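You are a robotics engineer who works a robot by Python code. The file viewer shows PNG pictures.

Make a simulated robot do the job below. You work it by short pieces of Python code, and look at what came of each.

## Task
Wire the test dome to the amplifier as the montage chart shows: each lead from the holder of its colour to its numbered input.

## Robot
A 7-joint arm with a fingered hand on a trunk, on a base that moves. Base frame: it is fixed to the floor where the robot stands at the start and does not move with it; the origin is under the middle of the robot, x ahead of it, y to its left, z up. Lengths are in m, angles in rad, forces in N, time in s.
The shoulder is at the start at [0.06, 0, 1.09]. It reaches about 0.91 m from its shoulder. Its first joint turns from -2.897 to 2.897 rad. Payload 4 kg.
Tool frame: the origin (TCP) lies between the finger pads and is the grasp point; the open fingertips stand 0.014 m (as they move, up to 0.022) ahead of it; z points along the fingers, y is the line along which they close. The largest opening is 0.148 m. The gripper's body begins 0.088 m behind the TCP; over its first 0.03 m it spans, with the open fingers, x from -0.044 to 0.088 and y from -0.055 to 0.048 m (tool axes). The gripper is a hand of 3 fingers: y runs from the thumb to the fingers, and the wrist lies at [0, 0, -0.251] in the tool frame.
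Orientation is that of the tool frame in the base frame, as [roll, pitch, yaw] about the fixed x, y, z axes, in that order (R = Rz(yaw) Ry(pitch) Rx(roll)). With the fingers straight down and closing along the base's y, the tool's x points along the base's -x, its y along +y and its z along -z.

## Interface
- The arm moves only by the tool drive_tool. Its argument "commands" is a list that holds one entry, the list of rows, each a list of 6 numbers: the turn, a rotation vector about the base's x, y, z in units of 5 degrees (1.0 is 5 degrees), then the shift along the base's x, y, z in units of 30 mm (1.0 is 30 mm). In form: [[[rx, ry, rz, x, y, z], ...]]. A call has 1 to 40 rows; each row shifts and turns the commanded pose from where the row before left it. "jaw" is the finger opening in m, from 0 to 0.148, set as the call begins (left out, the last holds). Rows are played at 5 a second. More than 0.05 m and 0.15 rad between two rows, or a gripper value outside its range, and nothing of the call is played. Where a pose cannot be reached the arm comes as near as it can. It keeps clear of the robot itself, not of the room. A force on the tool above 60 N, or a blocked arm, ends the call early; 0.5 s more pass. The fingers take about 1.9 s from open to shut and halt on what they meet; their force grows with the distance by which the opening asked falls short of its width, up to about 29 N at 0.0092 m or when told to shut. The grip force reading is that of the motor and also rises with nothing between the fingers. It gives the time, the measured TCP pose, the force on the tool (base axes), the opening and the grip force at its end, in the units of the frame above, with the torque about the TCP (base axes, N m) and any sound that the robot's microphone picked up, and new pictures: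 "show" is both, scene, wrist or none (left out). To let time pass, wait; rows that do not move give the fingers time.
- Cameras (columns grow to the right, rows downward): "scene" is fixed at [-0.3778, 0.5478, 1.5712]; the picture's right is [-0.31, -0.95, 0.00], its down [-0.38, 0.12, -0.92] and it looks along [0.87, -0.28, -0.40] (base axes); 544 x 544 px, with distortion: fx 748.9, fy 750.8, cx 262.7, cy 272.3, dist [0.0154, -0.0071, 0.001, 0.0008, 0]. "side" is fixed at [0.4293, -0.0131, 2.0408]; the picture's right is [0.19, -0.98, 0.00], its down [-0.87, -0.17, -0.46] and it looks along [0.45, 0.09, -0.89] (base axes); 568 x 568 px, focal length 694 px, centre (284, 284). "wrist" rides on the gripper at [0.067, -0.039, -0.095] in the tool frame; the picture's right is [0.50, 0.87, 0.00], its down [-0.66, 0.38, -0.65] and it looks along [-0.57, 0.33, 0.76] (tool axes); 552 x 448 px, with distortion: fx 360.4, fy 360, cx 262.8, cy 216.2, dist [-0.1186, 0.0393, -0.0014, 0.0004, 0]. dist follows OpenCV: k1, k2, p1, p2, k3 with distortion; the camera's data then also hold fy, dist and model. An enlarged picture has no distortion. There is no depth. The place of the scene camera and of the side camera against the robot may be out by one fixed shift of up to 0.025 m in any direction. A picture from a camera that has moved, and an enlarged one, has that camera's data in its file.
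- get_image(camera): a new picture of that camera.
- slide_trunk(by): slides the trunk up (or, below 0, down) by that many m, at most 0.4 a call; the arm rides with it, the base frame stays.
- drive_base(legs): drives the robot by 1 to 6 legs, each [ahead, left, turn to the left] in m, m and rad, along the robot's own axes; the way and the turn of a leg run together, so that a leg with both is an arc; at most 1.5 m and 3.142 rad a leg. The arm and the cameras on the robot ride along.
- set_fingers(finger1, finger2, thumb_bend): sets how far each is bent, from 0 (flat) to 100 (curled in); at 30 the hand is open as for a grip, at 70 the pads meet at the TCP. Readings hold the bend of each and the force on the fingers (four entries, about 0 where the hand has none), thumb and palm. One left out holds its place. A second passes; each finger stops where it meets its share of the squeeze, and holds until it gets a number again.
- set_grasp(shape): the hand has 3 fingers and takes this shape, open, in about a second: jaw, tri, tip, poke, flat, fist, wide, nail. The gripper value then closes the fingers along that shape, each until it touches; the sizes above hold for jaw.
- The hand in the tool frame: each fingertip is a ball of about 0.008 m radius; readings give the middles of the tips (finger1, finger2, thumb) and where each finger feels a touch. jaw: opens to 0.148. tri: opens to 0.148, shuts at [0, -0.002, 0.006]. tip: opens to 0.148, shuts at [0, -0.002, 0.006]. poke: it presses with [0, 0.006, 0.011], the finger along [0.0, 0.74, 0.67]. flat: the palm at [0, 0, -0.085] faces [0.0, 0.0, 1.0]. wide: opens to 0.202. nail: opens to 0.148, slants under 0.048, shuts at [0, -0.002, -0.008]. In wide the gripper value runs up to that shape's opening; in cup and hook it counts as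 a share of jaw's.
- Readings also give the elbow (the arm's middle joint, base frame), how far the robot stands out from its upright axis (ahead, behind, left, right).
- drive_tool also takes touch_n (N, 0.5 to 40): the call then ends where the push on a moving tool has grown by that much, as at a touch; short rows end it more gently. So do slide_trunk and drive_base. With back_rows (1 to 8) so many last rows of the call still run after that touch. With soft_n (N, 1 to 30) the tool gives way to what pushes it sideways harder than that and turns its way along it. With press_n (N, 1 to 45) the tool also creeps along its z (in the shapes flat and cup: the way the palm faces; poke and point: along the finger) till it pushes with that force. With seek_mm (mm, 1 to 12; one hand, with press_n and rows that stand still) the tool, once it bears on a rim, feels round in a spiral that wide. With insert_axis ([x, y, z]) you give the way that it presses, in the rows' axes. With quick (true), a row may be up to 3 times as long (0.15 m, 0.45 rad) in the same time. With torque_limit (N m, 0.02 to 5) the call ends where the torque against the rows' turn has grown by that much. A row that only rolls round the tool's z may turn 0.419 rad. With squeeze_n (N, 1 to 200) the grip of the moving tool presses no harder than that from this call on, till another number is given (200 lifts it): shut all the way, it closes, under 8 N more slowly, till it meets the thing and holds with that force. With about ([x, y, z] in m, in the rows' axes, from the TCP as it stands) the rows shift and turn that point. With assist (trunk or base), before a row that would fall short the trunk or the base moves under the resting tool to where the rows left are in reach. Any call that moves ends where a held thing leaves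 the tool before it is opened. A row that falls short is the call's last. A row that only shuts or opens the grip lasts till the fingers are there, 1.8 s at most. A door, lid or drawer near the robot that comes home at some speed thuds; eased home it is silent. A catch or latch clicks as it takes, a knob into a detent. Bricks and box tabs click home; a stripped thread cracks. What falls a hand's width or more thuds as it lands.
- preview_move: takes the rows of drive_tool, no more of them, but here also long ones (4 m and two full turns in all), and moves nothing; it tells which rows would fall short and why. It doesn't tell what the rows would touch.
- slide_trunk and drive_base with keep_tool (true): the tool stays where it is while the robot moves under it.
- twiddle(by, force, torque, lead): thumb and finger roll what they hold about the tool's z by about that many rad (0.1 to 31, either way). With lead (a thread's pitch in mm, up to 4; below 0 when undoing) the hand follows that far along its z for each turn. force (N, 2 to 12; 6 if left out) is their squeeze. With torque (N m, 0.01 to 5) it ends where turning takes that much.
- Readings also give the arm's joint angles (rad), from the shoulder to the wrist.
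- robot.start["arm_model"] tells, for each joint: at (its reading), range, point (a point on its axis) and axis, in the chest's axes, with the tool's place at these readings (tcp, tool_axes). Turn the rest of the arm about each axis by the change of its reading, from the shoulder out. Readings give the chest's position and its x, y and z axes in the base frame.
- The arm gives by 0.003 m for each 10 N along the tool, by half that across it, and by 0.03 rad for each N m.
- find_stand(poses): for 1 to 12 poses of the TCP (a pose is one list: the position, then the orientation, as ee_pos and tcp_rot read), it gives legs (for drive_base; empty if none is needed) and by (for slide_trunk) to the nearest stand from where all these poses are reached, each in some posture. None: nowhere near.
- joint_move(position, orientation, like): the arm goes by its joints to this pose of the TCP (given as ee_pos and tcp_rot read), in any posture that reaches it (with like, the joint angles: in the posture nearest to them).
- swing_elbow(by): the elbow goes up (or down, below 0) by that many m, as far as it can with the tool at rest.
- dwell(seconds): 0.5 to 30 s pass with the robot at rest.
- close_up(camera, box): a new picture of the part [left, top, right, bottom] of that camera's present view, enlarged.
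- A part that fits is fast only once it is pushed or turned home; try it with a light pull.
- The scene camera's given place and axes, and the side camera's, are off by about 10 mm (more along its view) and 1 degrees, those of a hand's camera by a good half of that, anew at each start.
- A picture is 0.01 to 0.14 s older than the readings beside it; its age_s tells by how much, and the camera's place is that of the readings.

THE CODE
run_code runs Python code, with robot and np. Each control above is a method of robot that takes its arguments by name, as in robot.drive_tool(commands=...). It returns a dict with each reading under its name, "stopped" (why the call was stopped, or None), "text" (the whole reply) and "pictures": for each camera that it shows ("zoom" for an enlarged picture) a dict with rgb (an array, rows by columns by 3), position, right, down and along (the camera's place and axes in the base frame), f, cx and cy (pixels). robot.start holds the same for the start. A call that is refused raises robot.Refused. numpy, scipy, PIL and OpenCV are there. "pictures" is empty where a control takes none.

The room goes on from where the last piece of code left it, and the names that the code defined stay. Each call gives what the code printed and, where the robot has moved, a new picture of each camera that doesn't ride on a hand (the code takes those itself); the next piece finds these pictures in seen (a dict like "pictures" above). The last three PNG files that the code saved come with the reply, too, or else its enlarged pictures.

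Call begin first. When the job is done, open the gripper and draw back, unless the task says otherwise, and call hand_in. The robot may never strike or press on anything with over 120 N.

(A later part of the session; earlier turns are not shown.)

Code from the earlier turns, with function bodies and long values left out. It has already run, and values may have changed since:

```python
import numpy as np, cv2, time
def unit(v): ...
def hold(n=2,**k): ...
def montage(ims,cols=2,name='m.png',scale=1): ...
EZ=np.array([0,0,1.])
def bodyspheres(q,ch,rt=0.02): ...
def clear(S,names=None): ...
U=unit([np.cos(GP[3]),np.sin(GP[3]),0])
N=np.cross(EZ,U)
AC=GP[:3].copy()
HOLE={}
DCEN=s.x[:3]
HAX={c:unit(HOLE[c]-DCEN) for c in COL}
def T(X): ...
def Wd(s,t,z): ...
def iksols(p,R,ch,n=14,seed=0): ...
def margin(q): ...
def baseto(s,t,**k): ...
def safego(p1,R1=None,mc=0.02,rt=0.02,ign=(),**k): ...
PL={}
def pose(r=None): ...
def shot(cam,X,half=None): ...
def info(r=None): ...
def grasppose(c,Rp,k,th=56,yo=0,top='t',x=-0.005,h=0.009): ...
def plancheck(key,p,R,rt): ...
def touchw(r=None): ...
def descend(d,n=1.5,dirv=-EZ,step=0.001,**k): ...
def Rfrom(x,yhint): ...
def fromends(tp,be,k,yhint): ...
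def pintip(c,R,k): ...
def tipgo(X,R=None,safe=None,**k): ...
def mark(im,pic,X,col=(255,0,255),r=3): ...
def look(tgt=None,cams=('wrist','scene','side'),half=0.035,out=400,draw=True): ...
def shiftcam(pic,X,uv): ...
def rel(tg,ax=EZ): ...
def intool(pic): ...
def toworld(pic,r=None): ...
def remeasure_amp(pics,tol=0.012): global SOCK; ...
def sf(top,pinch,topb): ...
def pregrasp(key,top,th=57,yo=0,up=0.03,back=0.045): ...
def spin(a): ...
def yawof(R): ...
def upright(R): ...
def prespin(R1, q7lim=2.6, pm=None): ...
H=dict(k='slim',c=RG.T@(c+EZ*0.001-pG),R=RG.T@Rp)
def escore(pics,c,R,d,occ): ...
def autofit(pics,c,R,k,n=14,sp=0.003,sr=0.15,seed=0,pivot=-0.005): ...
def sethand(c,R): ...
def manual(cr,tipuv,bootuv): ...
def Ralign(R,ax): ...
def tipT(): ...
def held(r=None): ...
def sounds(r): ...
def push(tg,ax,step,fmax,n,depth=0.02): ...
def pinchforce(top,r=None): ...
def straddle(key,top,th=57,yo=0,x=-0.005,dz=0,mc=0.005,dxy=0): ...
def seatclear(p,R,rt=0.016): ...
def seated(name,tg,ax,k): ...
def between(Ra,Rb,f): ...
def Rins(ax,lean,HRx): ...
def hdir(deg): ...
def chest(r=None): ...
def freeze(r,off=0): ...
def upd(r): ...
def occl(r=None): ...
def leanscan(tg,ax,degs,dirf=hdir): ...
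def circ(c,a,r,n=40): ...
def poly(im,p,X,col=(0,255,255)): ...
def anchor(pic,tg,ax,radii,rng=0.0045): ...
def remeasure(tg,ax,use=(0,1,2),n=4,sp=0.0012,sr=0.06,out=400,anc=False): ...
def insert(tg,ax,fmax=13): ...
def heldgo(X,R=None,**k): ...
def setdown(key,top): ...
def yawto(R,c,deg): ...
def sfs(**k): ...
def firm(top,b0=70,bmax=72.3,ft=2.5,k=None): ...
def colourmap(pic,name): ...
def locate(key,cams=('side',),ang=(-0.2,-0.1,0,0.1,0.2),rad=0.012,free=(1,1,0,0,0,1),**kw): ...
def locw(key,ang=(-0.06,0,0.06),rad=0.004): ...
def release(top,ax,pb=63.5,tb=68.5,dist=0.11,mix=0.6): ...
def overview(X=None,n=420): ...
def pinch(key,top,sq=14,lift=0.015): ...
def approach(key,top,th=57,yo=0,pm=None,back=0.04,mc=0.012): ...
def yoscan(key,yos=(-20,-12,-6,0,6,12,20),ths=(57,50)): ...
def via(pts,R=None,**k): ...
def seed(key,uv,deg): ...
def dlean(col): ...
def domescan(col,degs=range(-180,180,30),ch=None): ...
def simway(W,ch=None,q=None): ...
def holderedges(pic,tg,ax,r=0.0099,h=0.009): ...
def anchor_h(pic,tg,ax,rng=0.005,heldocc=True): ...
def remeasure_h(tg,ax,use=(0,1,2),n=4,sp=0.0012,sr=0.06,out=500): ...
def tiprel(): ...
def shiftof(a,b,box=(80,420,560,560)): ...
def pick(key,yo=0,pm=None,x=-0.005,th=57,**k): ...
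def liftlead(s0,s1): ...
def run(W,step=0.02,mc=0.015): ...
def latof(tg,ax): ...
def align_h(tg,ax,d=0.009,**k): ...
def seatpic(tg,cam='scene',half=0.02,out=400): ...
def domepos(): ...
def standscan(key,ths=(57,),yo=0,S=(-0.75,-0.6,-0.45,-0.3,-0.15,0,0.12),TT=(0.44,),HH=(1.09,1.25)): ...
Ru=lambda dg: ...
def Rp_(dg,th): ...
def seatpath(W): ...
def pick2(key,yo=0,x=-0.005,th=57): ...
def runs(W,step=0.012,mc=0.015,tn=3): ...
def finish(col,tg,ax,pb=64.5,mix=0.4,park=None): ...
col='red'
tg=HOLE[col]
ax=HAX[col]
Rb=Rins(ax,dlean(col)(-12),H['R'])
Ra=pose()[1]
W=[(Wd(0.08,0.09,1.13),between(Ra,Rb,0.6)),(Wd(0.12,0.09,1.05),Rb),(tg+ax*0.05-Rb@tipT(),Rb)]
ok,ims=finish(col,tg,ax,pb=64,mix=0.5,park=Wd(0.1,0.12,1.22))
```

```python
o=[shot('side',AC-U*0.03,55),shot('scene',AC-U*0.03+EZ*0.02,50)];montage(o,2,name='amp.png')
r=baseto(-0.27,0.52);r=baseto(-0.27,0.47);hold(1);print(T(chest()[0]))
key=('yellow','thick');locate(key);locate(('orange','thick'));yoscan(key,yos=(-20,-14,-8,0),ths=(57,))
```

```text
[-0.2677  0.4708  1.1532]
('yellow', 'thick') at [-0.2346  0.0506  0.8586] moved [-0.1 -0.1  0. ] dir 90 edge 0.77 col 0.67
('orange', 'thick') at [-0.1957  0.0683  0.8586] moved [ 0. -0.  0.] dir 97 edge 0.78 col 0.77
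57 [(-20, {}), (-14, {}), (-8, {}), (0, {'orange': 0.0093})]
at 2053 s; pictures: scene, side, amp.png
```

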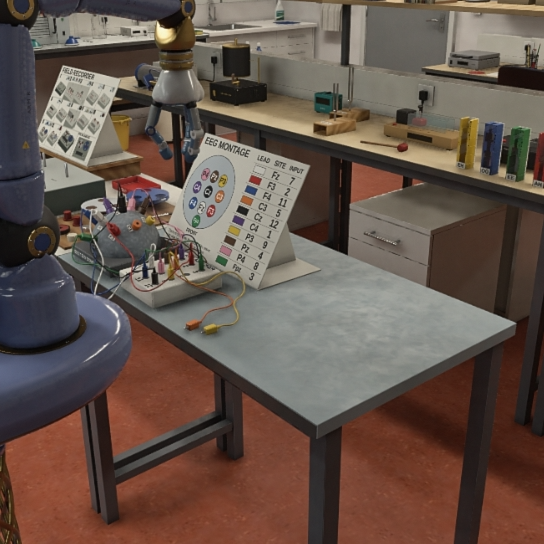

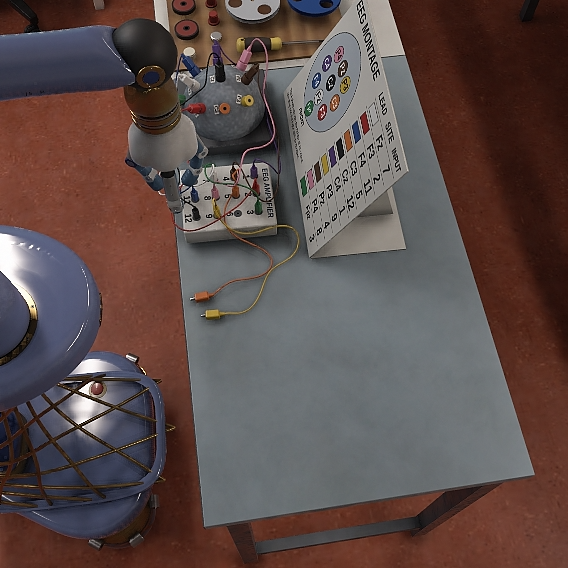

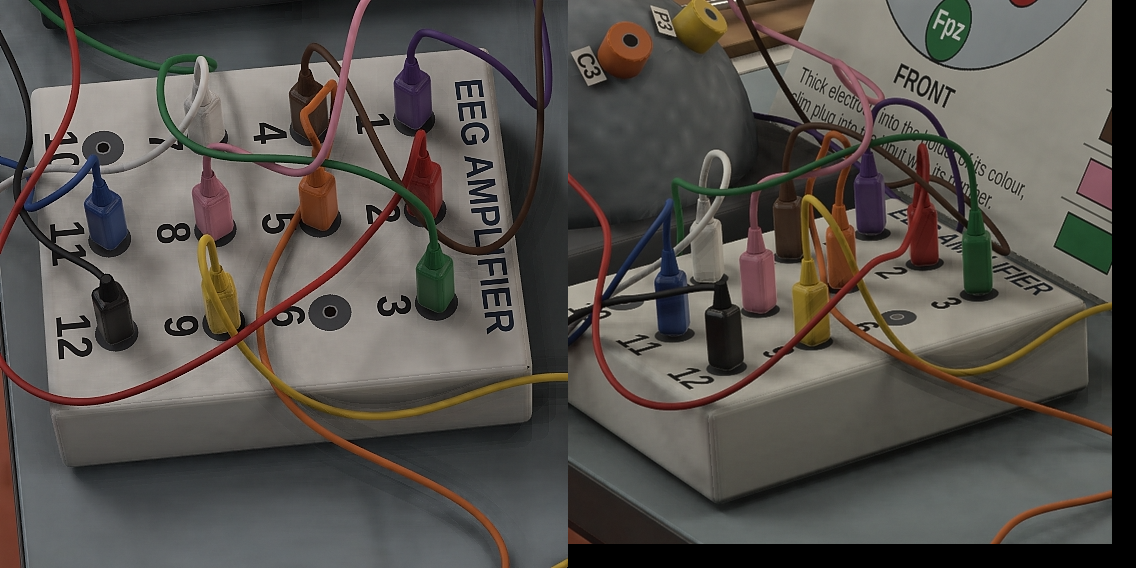

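```python
ok=pick(key,-4,pm=Wd(-0.25,0.0,1.05),x=-0.005,back=0.035)
```

```text
check ({}, {'table': 0.0014})
T [-0.2355  0.0094  0.8996] F [-0.0121  0.2467  0.05  ] ff [0.0, 0.1, 0.0, 0.0, 0.1, 0.1] gw 0.0266 gf 0.0 q [ 0.09  1.32  0.28  0.93 -0.12  1.9  -1.87] []
('yellow', 'thick') at [-0.2355  0.0502  0.8566] moved [-0.9 -0.4  0. ] dir 91 edge 0.74 col 0.16
straddle tips z [0.8571 0.8576] touch [None, None, array([-0.2529,  0.0497,  0.8478])] [0.1, 0.0, 0.0, 0.0, 1.3, 0.1]
straddled True
narrow ([2.3, 2.3], 0.0)
shut ([8.8, 8.7], 2.7) [[0.0055, 0.0031, 0.0018], [-0.0122, 0.0096, 0.0058], [0.0003, -0.0146, 0.0051]]
frozen ([9.1, 9.4], 0.0) [None, array([-0.2279,  0.0449,  0.8588]), array([-0.2434,  0.0448,  0.8581])]
lifted ([8.9, 8.9], 0.1) [[0.0129, 0.0078, 0.0029], [-0.0105, 0.0092, 0.0051], [0.0003, -0.0146, 0.0051]] 
held True
T [-0.2357  0.0443  0.8818] F [-0.0823 -0.0251 -0.2   ] ff [0.1, 8.9, 0.0, 0.1, 8.9, 0.1] gw 0.0102 gf 9.5 q [ 0.12  1.25  0.29  1.16 -0.13  1.74 -1.87] []
at 2079 s; pictures: scene, side, m.png
```

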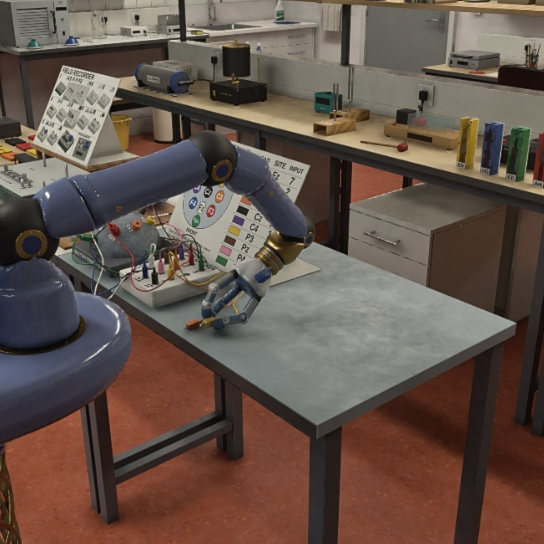

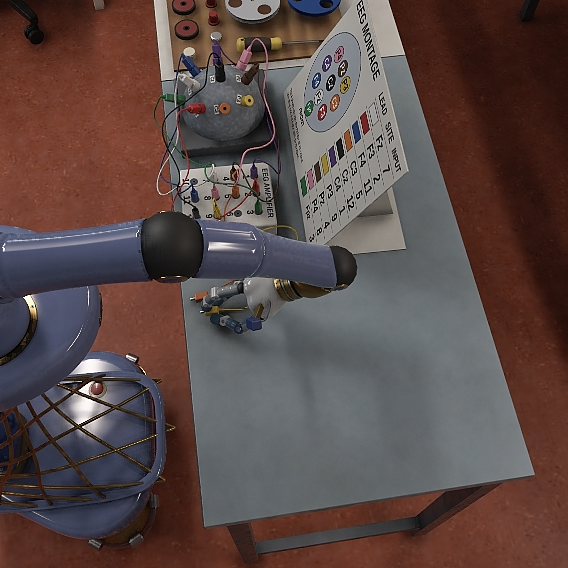

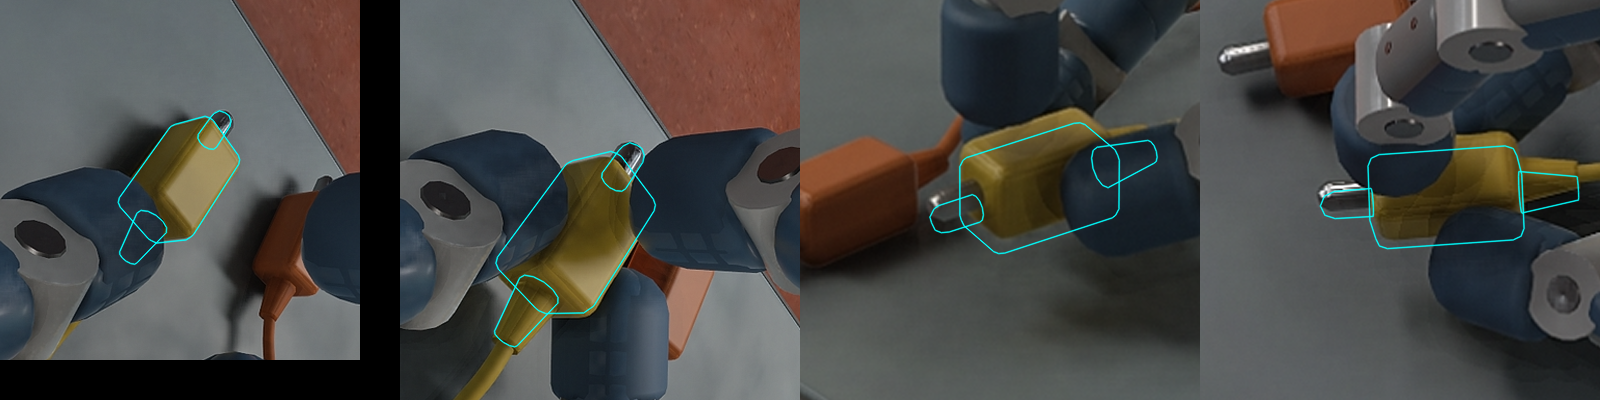

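```python
col='yellow';tg=HOLE[col];ax=HAX[col];Ra=pose()[1];Rb=Rins(ax,dlean(col)(5),H['R'])
safego(pose()[0]+EZ*0.05,between(Ra,upright(Ra),0.1),mc=0.003,step=0.015)
run([(Wd(-0.23,0.0,1.02),between(Ra,upright(Ra),0.7)),(Wd(-0.18,-0.02,1.13),Rp_(70,0))])
runs([(Wd(-0.06,-0.04,1.23),Rp_(50,0))]);info()
r=baseto(-0.27,0.50,keep_tool=True);r=baseto(0.05,0.50,keep_tool=True);hold(1);info();print(T(chest()[0]))
Ra=pose()[1]
W=[(Wd(0.06,-0.09,1.16),between(Ra,Rb,0.6)),(Wd(0.13,-0.11,1.06),Rb),(tg+ax*0.05-Rb@tipT(),Rb)]
simway(W);print(seatpath(W));runs(W);hold(2);info()
ims=remeasure(tg,ax,n=8,sp=0.002,sr=0.08);print(tiprel())
montage(ims+overview(DCEN+EZ*0.06-U*0.11-N*0.03,n=400),3)
```

```text
T [-0.0595 -0.0367  1.2299] F [-0.3175 -0.6318  0.1   ] ff [0.0, 8.8, 0.1, 0.1, 8.9, 0.0] gw 0.0102 gf 9.1 q [-0.2   0.44  0.37  1.15 -0.15  1.58 -0.86] []
T [-0.064  -0.0364  1.2313] F [-0.655  -0.1916 -0.16  ] ff [0.0, 8.9, 0.0, 0.0, 8.9, 0.0] gw 0.0102 gf 8.6 q [ 0.37  0.41  0.22  1.18 -0.09  1.56 -1.57] []
[0.0502 0.4991 1.1542]
[ 0.06 -0.09  1.16] e 0.000 [ 0.17  0.63  0.28  1.06 -0.04  1.55 -1.34] {}
[ 0.13 -0.11  1.06] e 0.000 [ 0.09  0.81  0.3   1.08 -0.01  1.39 -1.26] {}
[ 0.15 -0.1   1.02] e 0.000 [ 0.07  0.82  0.3   1.2  -0.01  1.26 -1.25] {}
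0.053725616270256134
T [ 0.1474 -0.0982  1.0174] F [-0.1834 -0.0123 -0.31  ] ff [0.0, 8.8, 0.0, 0.1, 8.9, 0.1] gw 0.0102 gf 8.8 q [ 0.07  0.81  0.3   1.21 -0.01  1.25 -1.25] []
hand c [-0.004  -0.0023  0.0096] x [0.4928 0.2521 0.8329] alpha 33.6
fit (0.72, 0.98) rel (array([-24.4, -24.6,  37.1]), 50.7, 1.2)
[[  5.3  -2.6  19.9]
 [ -4.1 -13.3   1.2]
 [ -4.8  12.8   1.9]]
at 2115 s; pictures: scene, side, m.png
```

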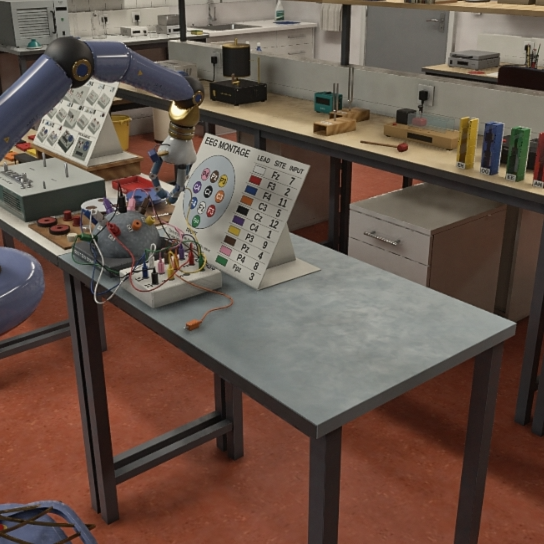

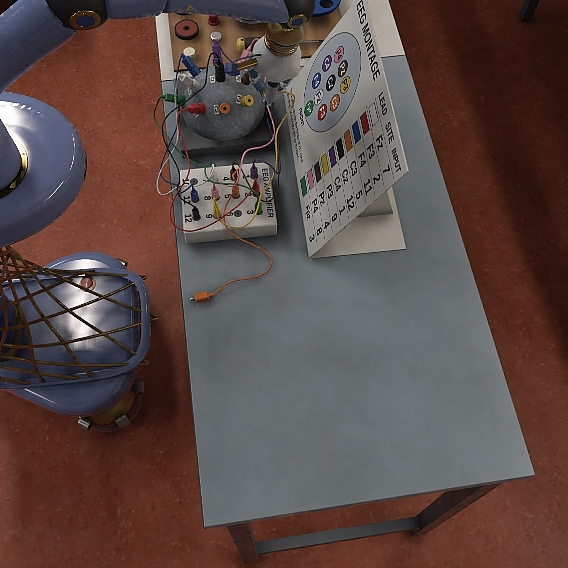

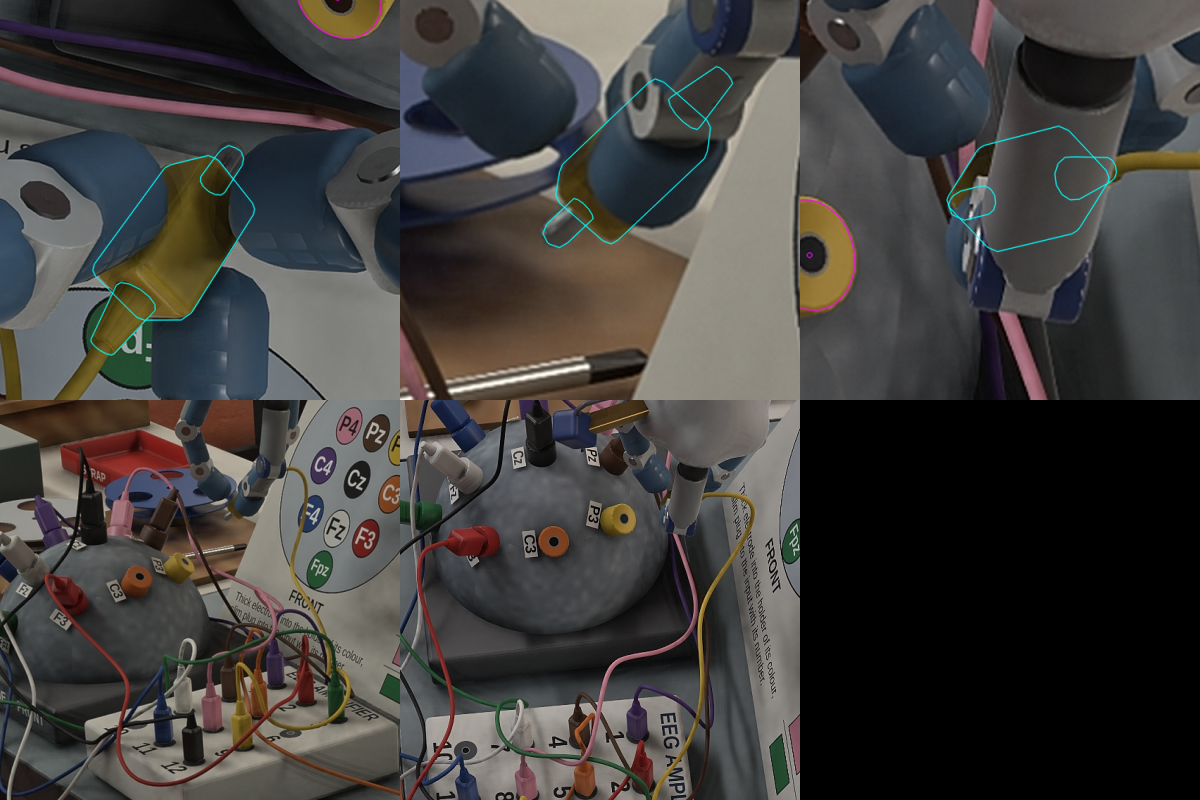

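```python
ims=align_h(tg,ax,use=(0,1));montage(ims,3);info()
```

```text
anchor [([-1.0, 0.2], 0.82, 123), ([0.3, -0.6], 0.79, 128), ([0.2, 0.0], 0.91, 106)]
hand c [-0.0045 -0.0008  0.0122] x [0.5754 0.2283 0.7854] alpha 38.2
use [0, 1] fit (0.72, 0.84) rel (array([-4.9, -4.8,  5.5]), 8.7, 5.8) lat [-0.6 -0.2 -0.6]
T [ 0.1653 -0.0792  0.987 ] F [0.0483 0.4268 0.14  ] ff [0.0, 8.9, 0.0, 0.0, 8.9, 0.0] gw 0.0102 gf 8.5 q [ 0.06  0.78  0.31  1.37 -0.    1.1  -1.22] []
at 2118 s; pictures: scene, side, m.png
```

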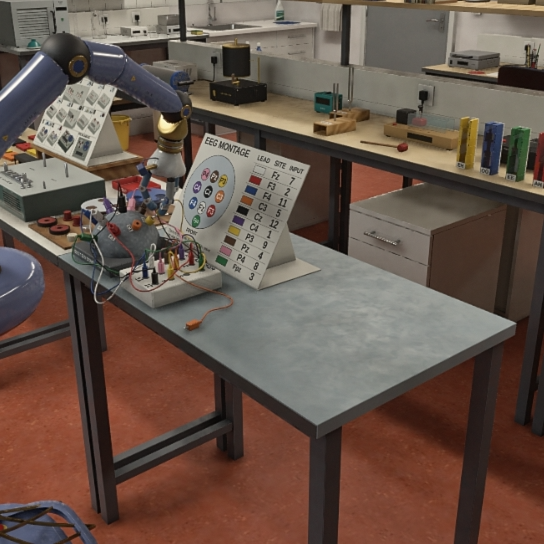

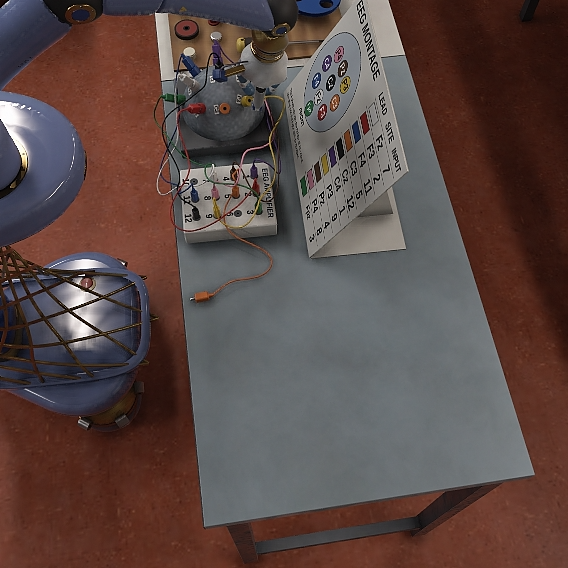

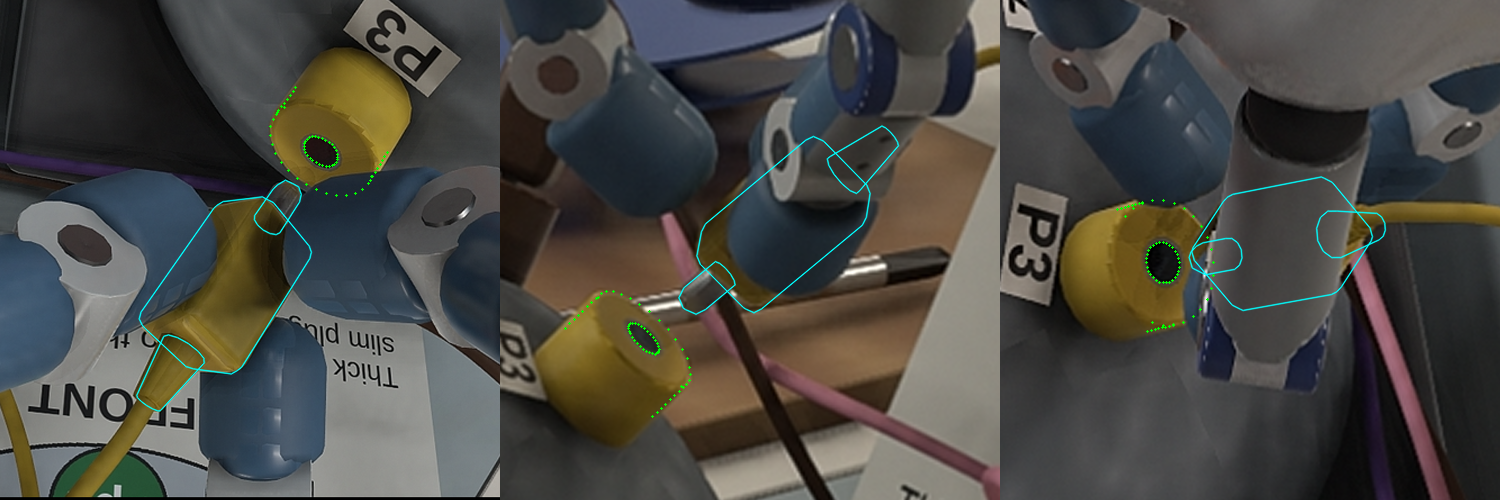

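```python
tp=tipT();x=unit(np.array([0.51,0.24,0.826]));H['R']=Rfrom(x,H['R'][:,1]);H['c']=tp-x*0.022
ok,ims=finish(col,tg,ax,pb=64,mix=0.5,park=Wd(0.08,0.08,1.22));montage(ims,3)
```

```text
(array([ 0. , -1.2,  1.8]), 1.9, 0.3)
(array([ 0.3,  0.3, -0.4]), -0.6, 0.3) Fax 0.6 lat 0.8 0.0 8.9 8.9  
(array([ 1.5,  0.8, -1.1]), -2.0, 0.4) Fax 1.6 lat 0.8 0.0 9.0 9.2  
(array([ 2.6,  1.6, -2.2]), -3.6, 0.2) Fax 1.8 lat 0.9 0.0 8.8 9.6  
(array([ 2.7,  2. , -2.6]), -4.2, 0.3) Fax 3.4 lat 0.8 0.0 9.2 9.5  
(array([ 3.9,  3.1, -3.9]), -6.2, 0.4) Fax 4.8 lat 1.2 0.1 9.8 9.6  
(array([ 4.3,  2.8, -5.5]), -7.4, 0.5) Fax 7.5 lat 0.5 0.0 10.2 10.0  
(array([ 5. ,  4.7, -7.4]), -10.0, 0.5) Fax 6.2 lat 1.1 0.0 10.5 10.2 snap 
snap True
(array([ 5. ,  5.9, -8.4]), -11.4, 0.4) Fax 6.5 lat 1.1 0.2 10.4 10.0  
T [ 0.1749 -0.0675  0.9733] F [-2.5675 -2.9356  5.3   ] ff [0.2, 10.4, 0.1, 0.1, 10.0, 0.1] gw 0.0102 gf 10.1 q [ 0.05  0.76  0.31  1.47  0.    1.   -1.2 ] []
opened [-1.898  -0.3123  2.3   ] [3.2, 0.0, 0.0, 0.0, 0.0, 0.0]
up None [-0.0019 -0.9487 -0.3   ] 
up None [-0.6019 -0.5364  0.2   ] 
released True
at 2140 s; pictures: scene, side, m.png
```

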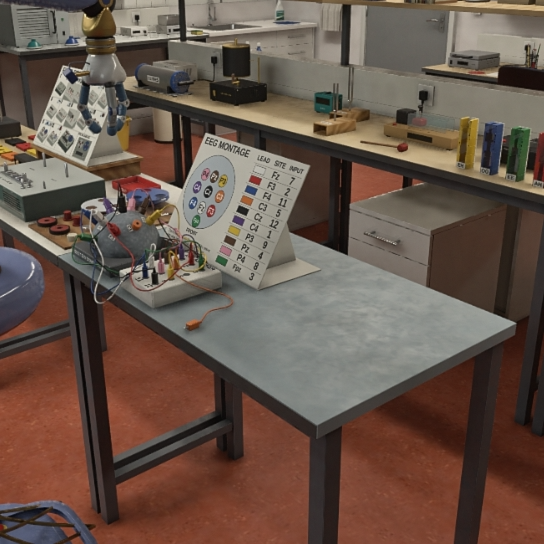

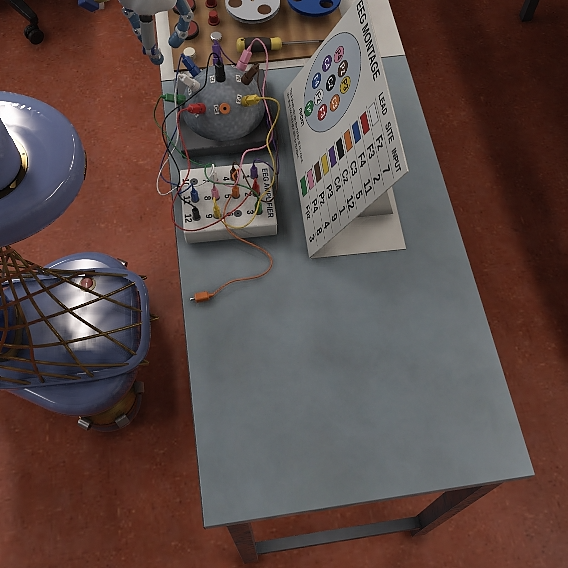

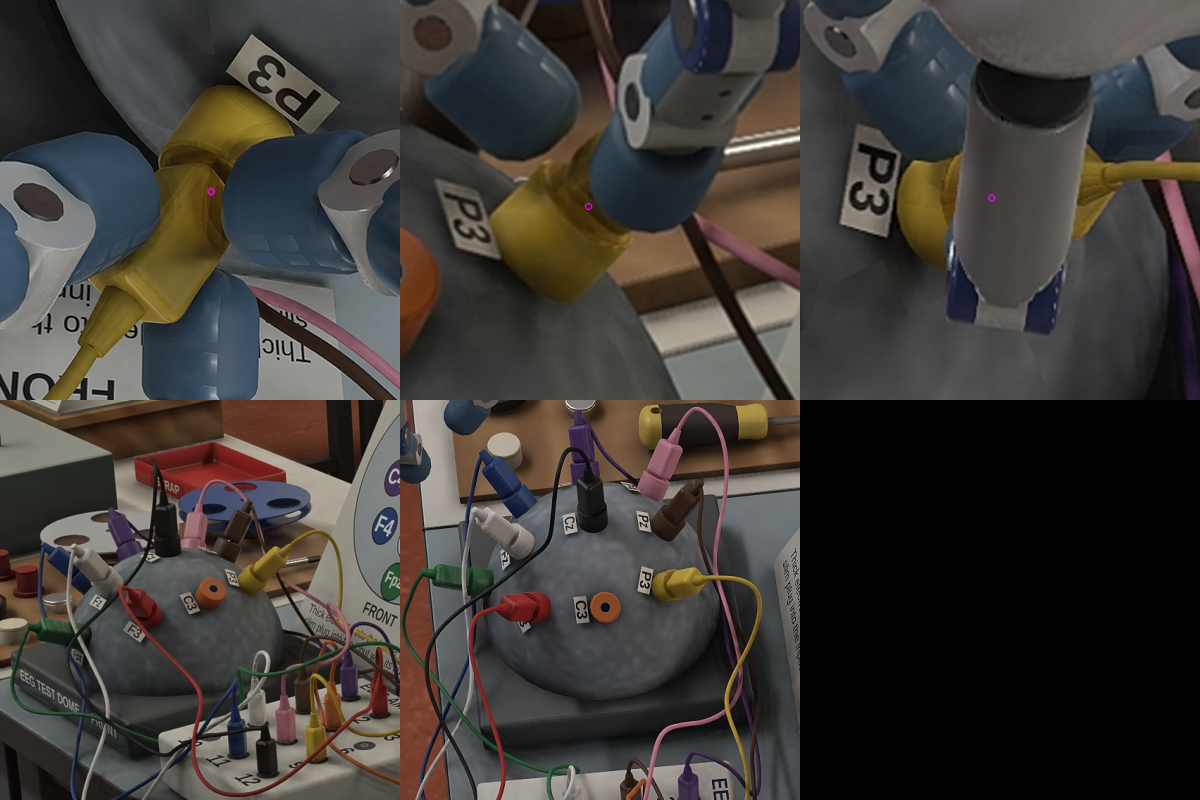

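```python
r=baseto(-0.24,0.50);r=baseto(-0.24,0.47);hold(1);print(T(chest()[0]))
key=('orange','thick');ims=locate(key)
for yo in (-20,-14,-8,0):
    p1,R1=pregrasp(key,'f1',th=57,yo=yo,back=0.035);pg,Rg=grasppose(*PL[key],'thick',th=57,yo=yo,top='f1')
    for p in (p1+EZ*0.035,pg):
        so=[q for q in iksols(p,R1,chest(),n=8) if abs(q[2])<0.6];so.sort(key=lambda q:-margin(q));print(yo,so[0].round(2) if so else None,{k:round(v,3) for k,v in clear(bodyspheres(so[0],chest())).items() if v<0.06} if so else '')
```

```text
[-0.2397  0.4713  1.1547]
('orange', 'thick') at [-0.1957  0.0683  0.8586] moved [-0.  0.  0.] dir 97 edge 0.78 col 0.8
check ({}, {'table': 0.0014})
-20 [ 0.21  1.19  0.43  1.15 -0.08  1.81 -1.69] {}
-20 [ 0.23  1.25  0.39  1.28 -0.1   1.63 -1.73] {'table': 0.002}
check ({}, {'table': 0.0014})
-14 [ 0.18  1.21  0.44  1.12 -0.14  1.85 -1.74] {'chart': 0.058}
-14 [-0.06  1.21 -0.02  1.26  0.15  1.66 -2.01] {'table': 0.001, 'chart': 0.059}
check ({}, {'table': 0.0014})
-8 [-0.11  1.17 -0.05  1.1   0.11  1.86 -2.04] {'chart': 0.042}
-8 [-0.1   1.22 -0.02  1.24  0.09  1.67 -2.05] {'table': 0.002, 'chart': 0.042}
check ({}, {'table': 0.0014, 'chart': 0.0277})
0 [-0.16  1.17 -0.05  1.09  0.03  1.87 -2.12] {'chart': 0.029, 'chartprop': 0.059}
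0 [-0.15  1.22 -0.02  1.24  0.02  1.68 -2.11] {'table': 0.001, 'chart': 0.028, 'chartprop': 0.052}
at 2143 s; pictures: scene, side, 2756_zoom.png
```

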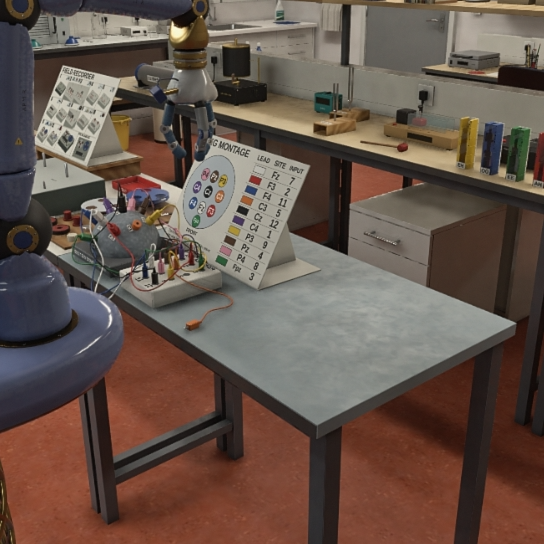

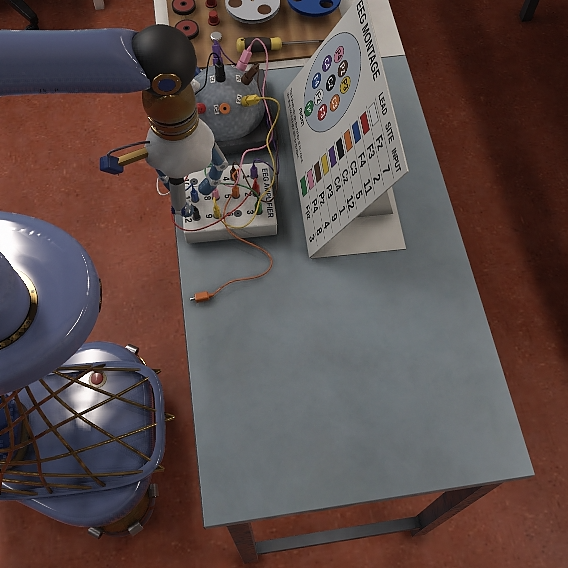

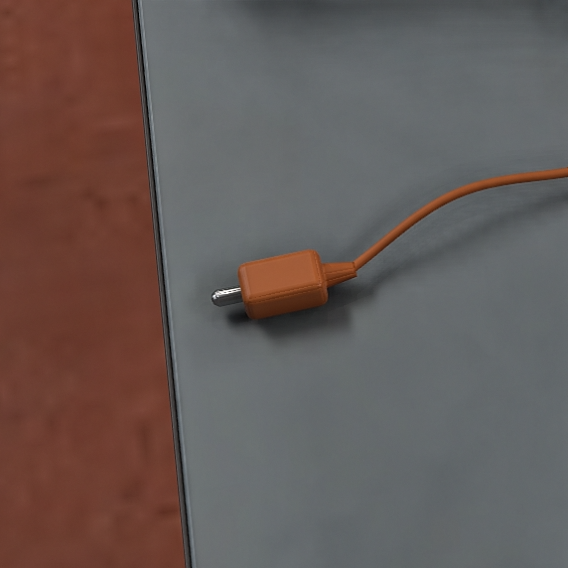

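```python
ok=pick(key,-12,pm=Wd(-0.23,0.01,1.06),x=-0.005,back=0.035)
```

```text
check ({}, {'table': 0.0014})
T [-0.1902  0.0261  0.9015] F [-0.4017 -0.0656  0.42  ] ff [0.0, 0.0, 0.1, 0.0, 0.0, 0.0] gw 0.0267 gf 0.0 q [ 0.08  1.26  0.27  1.06 -0.07  1.82 -1.85] []
('orange', 'thick') at [-0.1971  0.0684  0.8566] moved [-1.4  0.1  0. ] dir 98 edge 0.7 col 0.27
straddle tips z [0.8596 0.8599] touch [None, None, array([-0.2146,  0.0681,  0.8501])] [0.0, 0.1, 0.2, 0.1, 0.8, 0.0]
straddled True
narrow ([4.3, 4.1], 0.1)
shut ([7.8, 8.1], 3.7) [[0.0051, 0.0024, 0.0019], [-0.0116, 0.0079, 0.0053], [-0.0001, -0.0151, 0.0047]]
frozen ([8.2, 8.2], 0.0) [None, array([-0.191 ,  0.0631,  0.8619]), array([-0.2057,  0.0632,  0.8605])]
lifted ([8.2, 8.2], 0.0) [[0.011, 0.0082, 0.0032], [-0.0101, 0.0096, 0.0042], [-0.0001, -0.0151, 0.0047]] 
held True
T [-0.198   0.0625  0.8834] F [ 0.2714 -0.2915  0.21  ] ff [0.0, 8.2, 0.0, 0.1, 8.2, 0.0] gw 0.0103 gf 7.9 q [ 0.1   1.2   0.27  1.27 -0.09  1.67 -1.86] []
at 2166 s; pictures: scene, side, m.png
```

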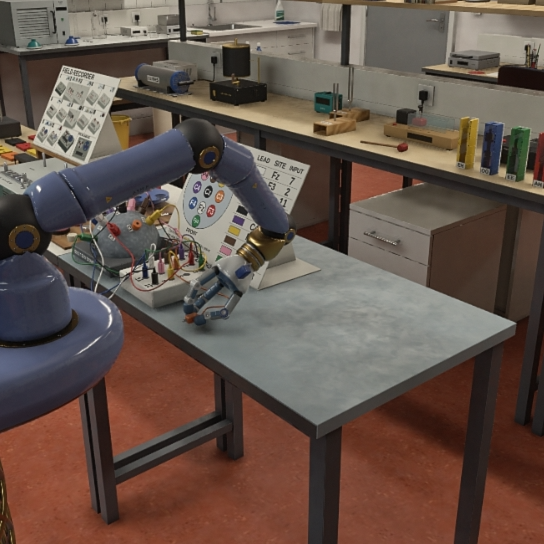

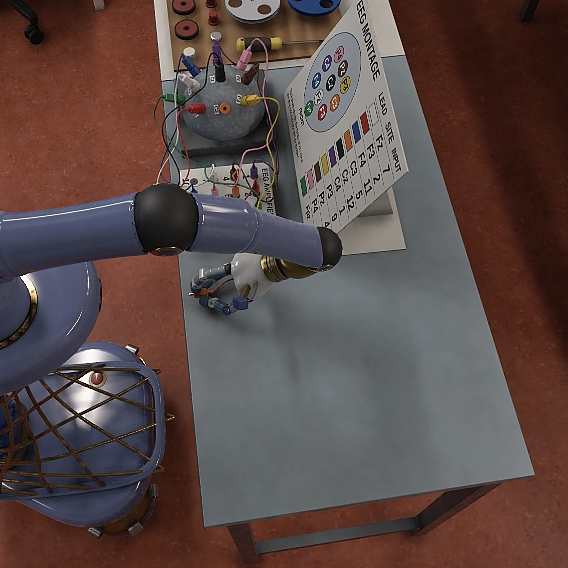

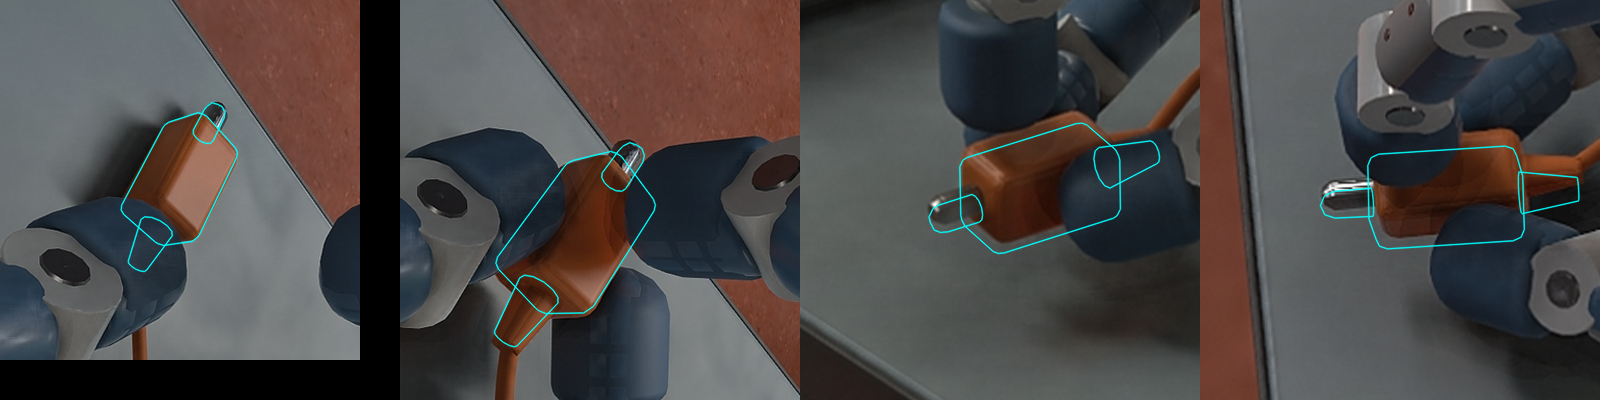

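```python
col='orange';tg=HOLE[col];ax=HAX[col];Ra=pose()[1];Rb=Rins(ax,dlean(col)(-20),H['R'])
safego(pose()[0]+EZ*0.05,between(Ra,upright(Ra),0.1),mc=0.003,step=0.015)
run([(Wd(-0.2,0.03,1.02),between(Ra,upright(Ra),0.7)),(Wd(-0.16,0.01,1.10),Rp_(50,0))])
runs([(Wd(-0.05,-0.01,1.17),Rp_(10,0))]);info()
r=baseto(-0.24,0.50,keep_tool=True);r=baseto(0.03,0.50,keep_tool=True);hold(1);info();print(T(chest()[0]))
Ra=pose()[1]
W=[(Wd(0.06,-0.015,1.12),between(Ra,Rb,0.6)),(Wd(0.11,-0.015,1.05),Rb),(tg+ax*0.05-Rb@tipT(),Rb)]
simway(W);print(seatpath(W));runs(W);hold(2);info()
ims=remeasure(tg,ax,n=8,sp=0.002,sr=0.08);print(tiprel())
montage(ims+overview(AC+EZ*0.06+U*0.07,n=400),3)
```

```text
T [-0.0508 -0.0113  1.1712] F [ 1.1383 -0.0656  0.2   ] ff [0.0, 8.4, 0.0, 0.0, 8.4, 0.0] gw 0.0104 gf 8.5 q [-0.23  0.32  0.26  1.5  -0.09  1.33 -0.21] []
T [-0.046  -0.0132  1.171 ] F [-0.4368 -0.2015 -0.01  ] ff [0.0, 8.4, 0.0, 0.0, 8.3, 0.0] gw 0.0104 gf 8.5 q [ 0.23  0.3   0.09  1.51 -0.03  1.32 -0.86] []
[0.0315 0.5002 1.1547]
[ 0.06 -0.02  1.12] e 0.000 [ 0.08  0.42  0.12  1.51  0.06  1.33 -0.43] {}
[ 0.11 -0.02  1.05] e 0.000 [ 0.02  0.55  0.12  1.55  0.15  1.23 -0.23] {}
[ 0.12 -0.02  1.02] e 0.000 [ 0.01  0.59  0.12  1.56  0.15  1.17 -0.23] {}
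0.049080609683680776
T [ 0.1154 -0.0183  1.0247] F [ 0.2589 -0.2029  0.    ] ff [0.1, 8.4, 0.1, 0.0, 8.3, 0.0] gw 0.0104 gf 8.7 q [ 0.01  0.6   0.12  1.56  0.15  1.17 -0.23] []
hand c [-0.0033 -0.0026  0.0093] x [0.5166 0.2357 0.8232] alpha 34.6
fit (0.76, 0.91) rel (array([-33.8,  -0.2,  40. ]), 52.3, 3.0)
[[  4.9  -5.2  17.6]
 [ -5.1 -13.1   0.7]
 [ -5.1  12.6   1.7]]
at 2196 s; pictures: scene, side, m.png
```

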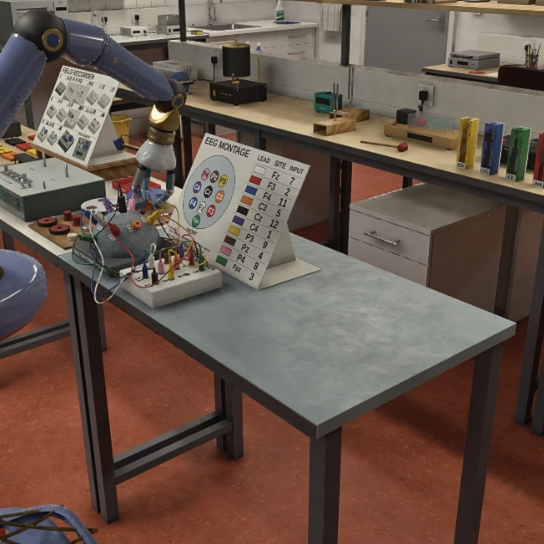

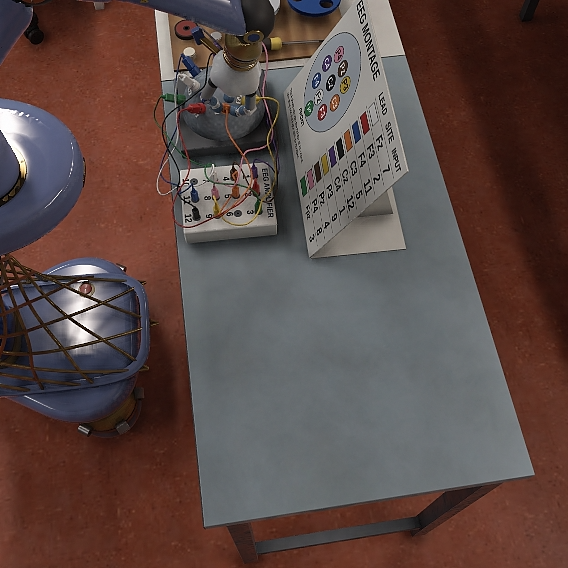

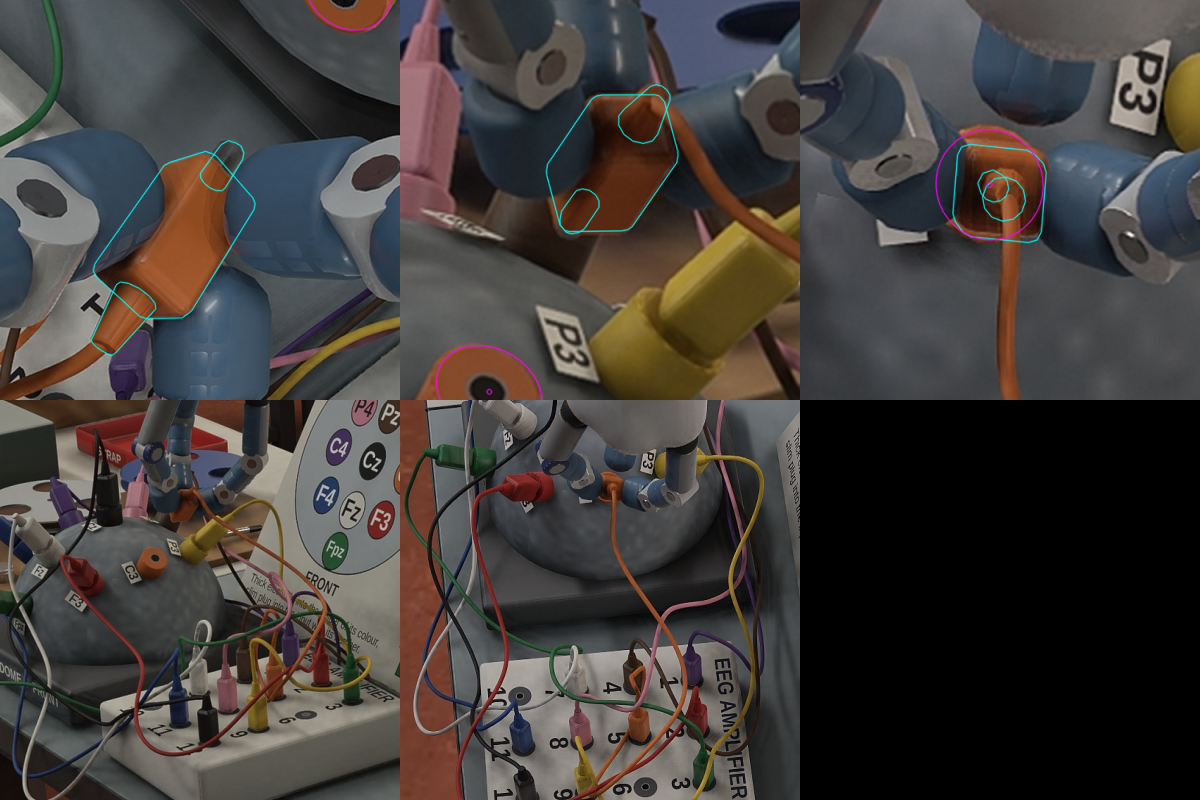

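```python
ims=align_h(tg,ax);montage(ims,3);info()
```

```text
anchor [([0.3, 0.3], 0.89, 130), ([-0.3, 0.0], 0.9, 120), None]
hand c [-0.0037 -0.0027  0.0102] x [0.4979 0.2384 0.8338] alpha 33.5
use [0, 1] fit (0.76, 0.95) rel (array([-7. , -0.4,  5.4]), 8.7, 1.4) lat [-1.1 -0.2 -1. ]
T [ 0.1438 -0.0175  0.992 ] F [-0.209  -0.1514 -0.07  ] ff [0.0, 8.5, 0.0, 0.0, 8.3, 0.1] gw 0.0104 gf 7.8 q [-0.07  0.63  0.11  1.61  0.13  1.05 -0.14] []
at 2199 s; pictures: scene, side, m.png
```

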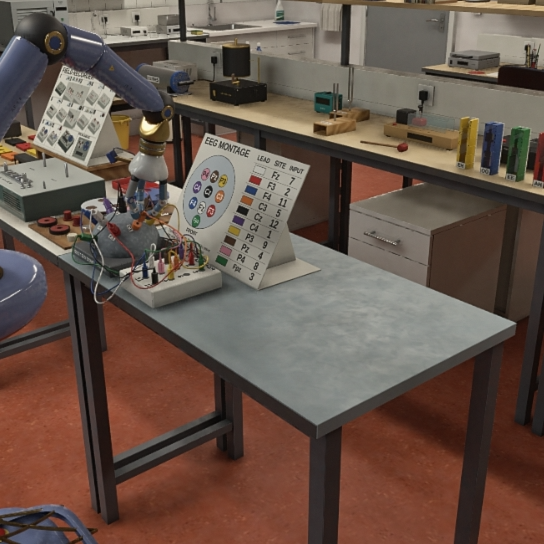

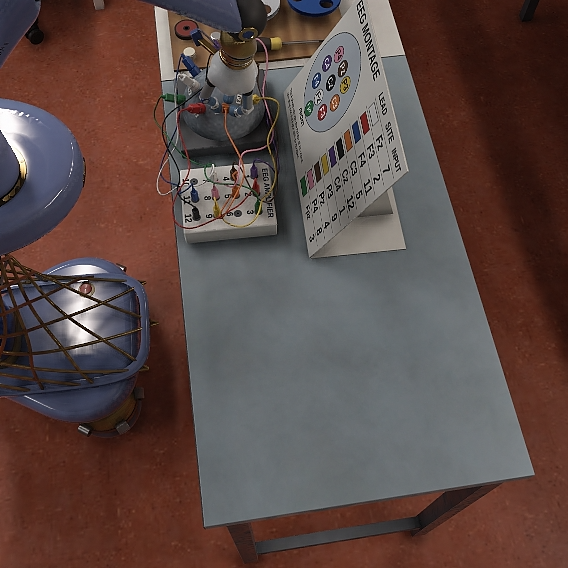

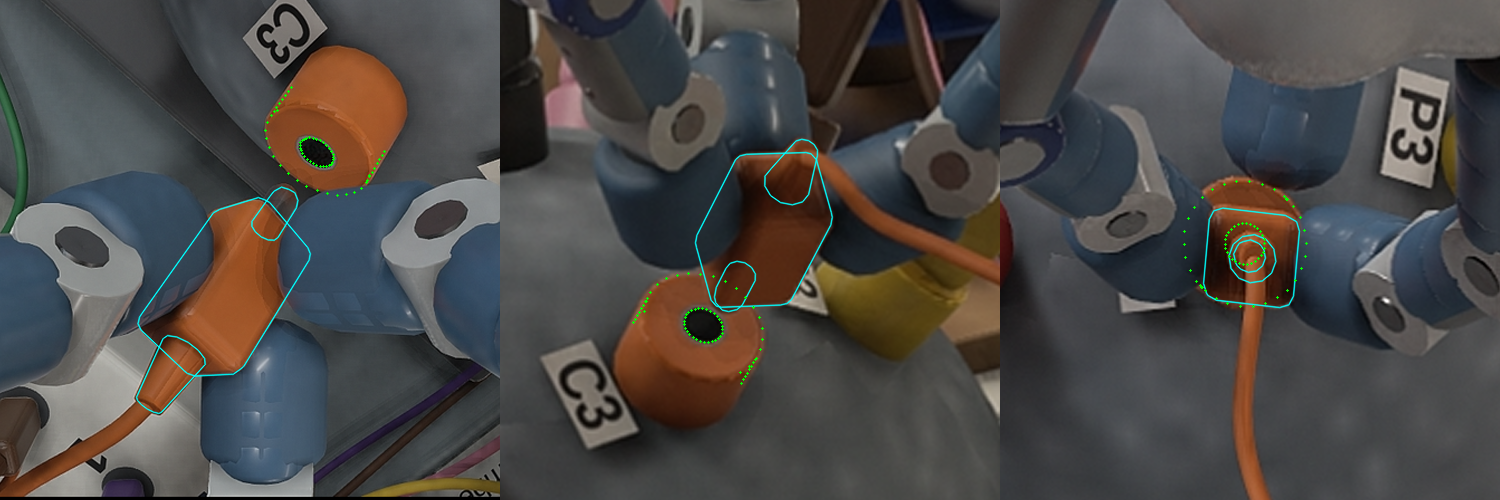

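```python
ok,ims=finish(col,tg,ax,pb=64,mix=0.5,park=Wd(0.05,0.14,1.25));montage(ims,3)
```

```text
(array([-0.8,  1. ,  0.2]), 0.7, 0.2)
(array([ 0.7,  0.5, -0.8]), -1.1, 0.2) Fax 1.8 lat 0.7 0.0 8.6 8.2  
(array([ 0.6,  0.6, -1.4]), -1.5, 0.3) Fax 1.9 lat 0.8 0.0 8.9 8.1  
(array([ 2.5,  0.9, -2.7]), -3.7, 0.3) Fax 2.6 lat 1.6 0.1 9.1 8.2  
(array([ 3.4,  0.8, -3.5]), -4.9, 0.3) Fax 4.7 lat 0.5 0.0 9.2 8.3  
(array([ 3.9,  0.5, -4.3]), -5.9, 0.3) Fax 5.4 lat 0.5 0.0 9.8 8.8  
(array([ 5.8,  0.8, -7.3]), -9.4, 0.3) Fax 5.7 lat 1.1 0.0 9.9 9.1 snap 
snap True
(array([ 7.7,  1.1, -7.4]), -10.7, 0.3) Fax 5.0 lat 0.2 0.0 9.7 9.2  
T [ 0.1581 -0.0165  0.9789] F [-3.5103 -0.0877  3.5   ] ff [0.0, 9.7, 0.1, 0.1, 9.2, 0.1] gw 0.0104 gf 9.1 q [-0.09  0.66  0.12  1.6   0.14  1.03 -0.13] []
opened [-0.0318 -0.0948  0.3   ] [0.0, 0.1, 0.1, 0.1, 0.0, 0.0]
up None [-0.4435 -0.3786  0.    ] 
up None [0.5708 0.7578 0.4   ] 
released True
at 2219 s; pictures: scene, side, m.png
```

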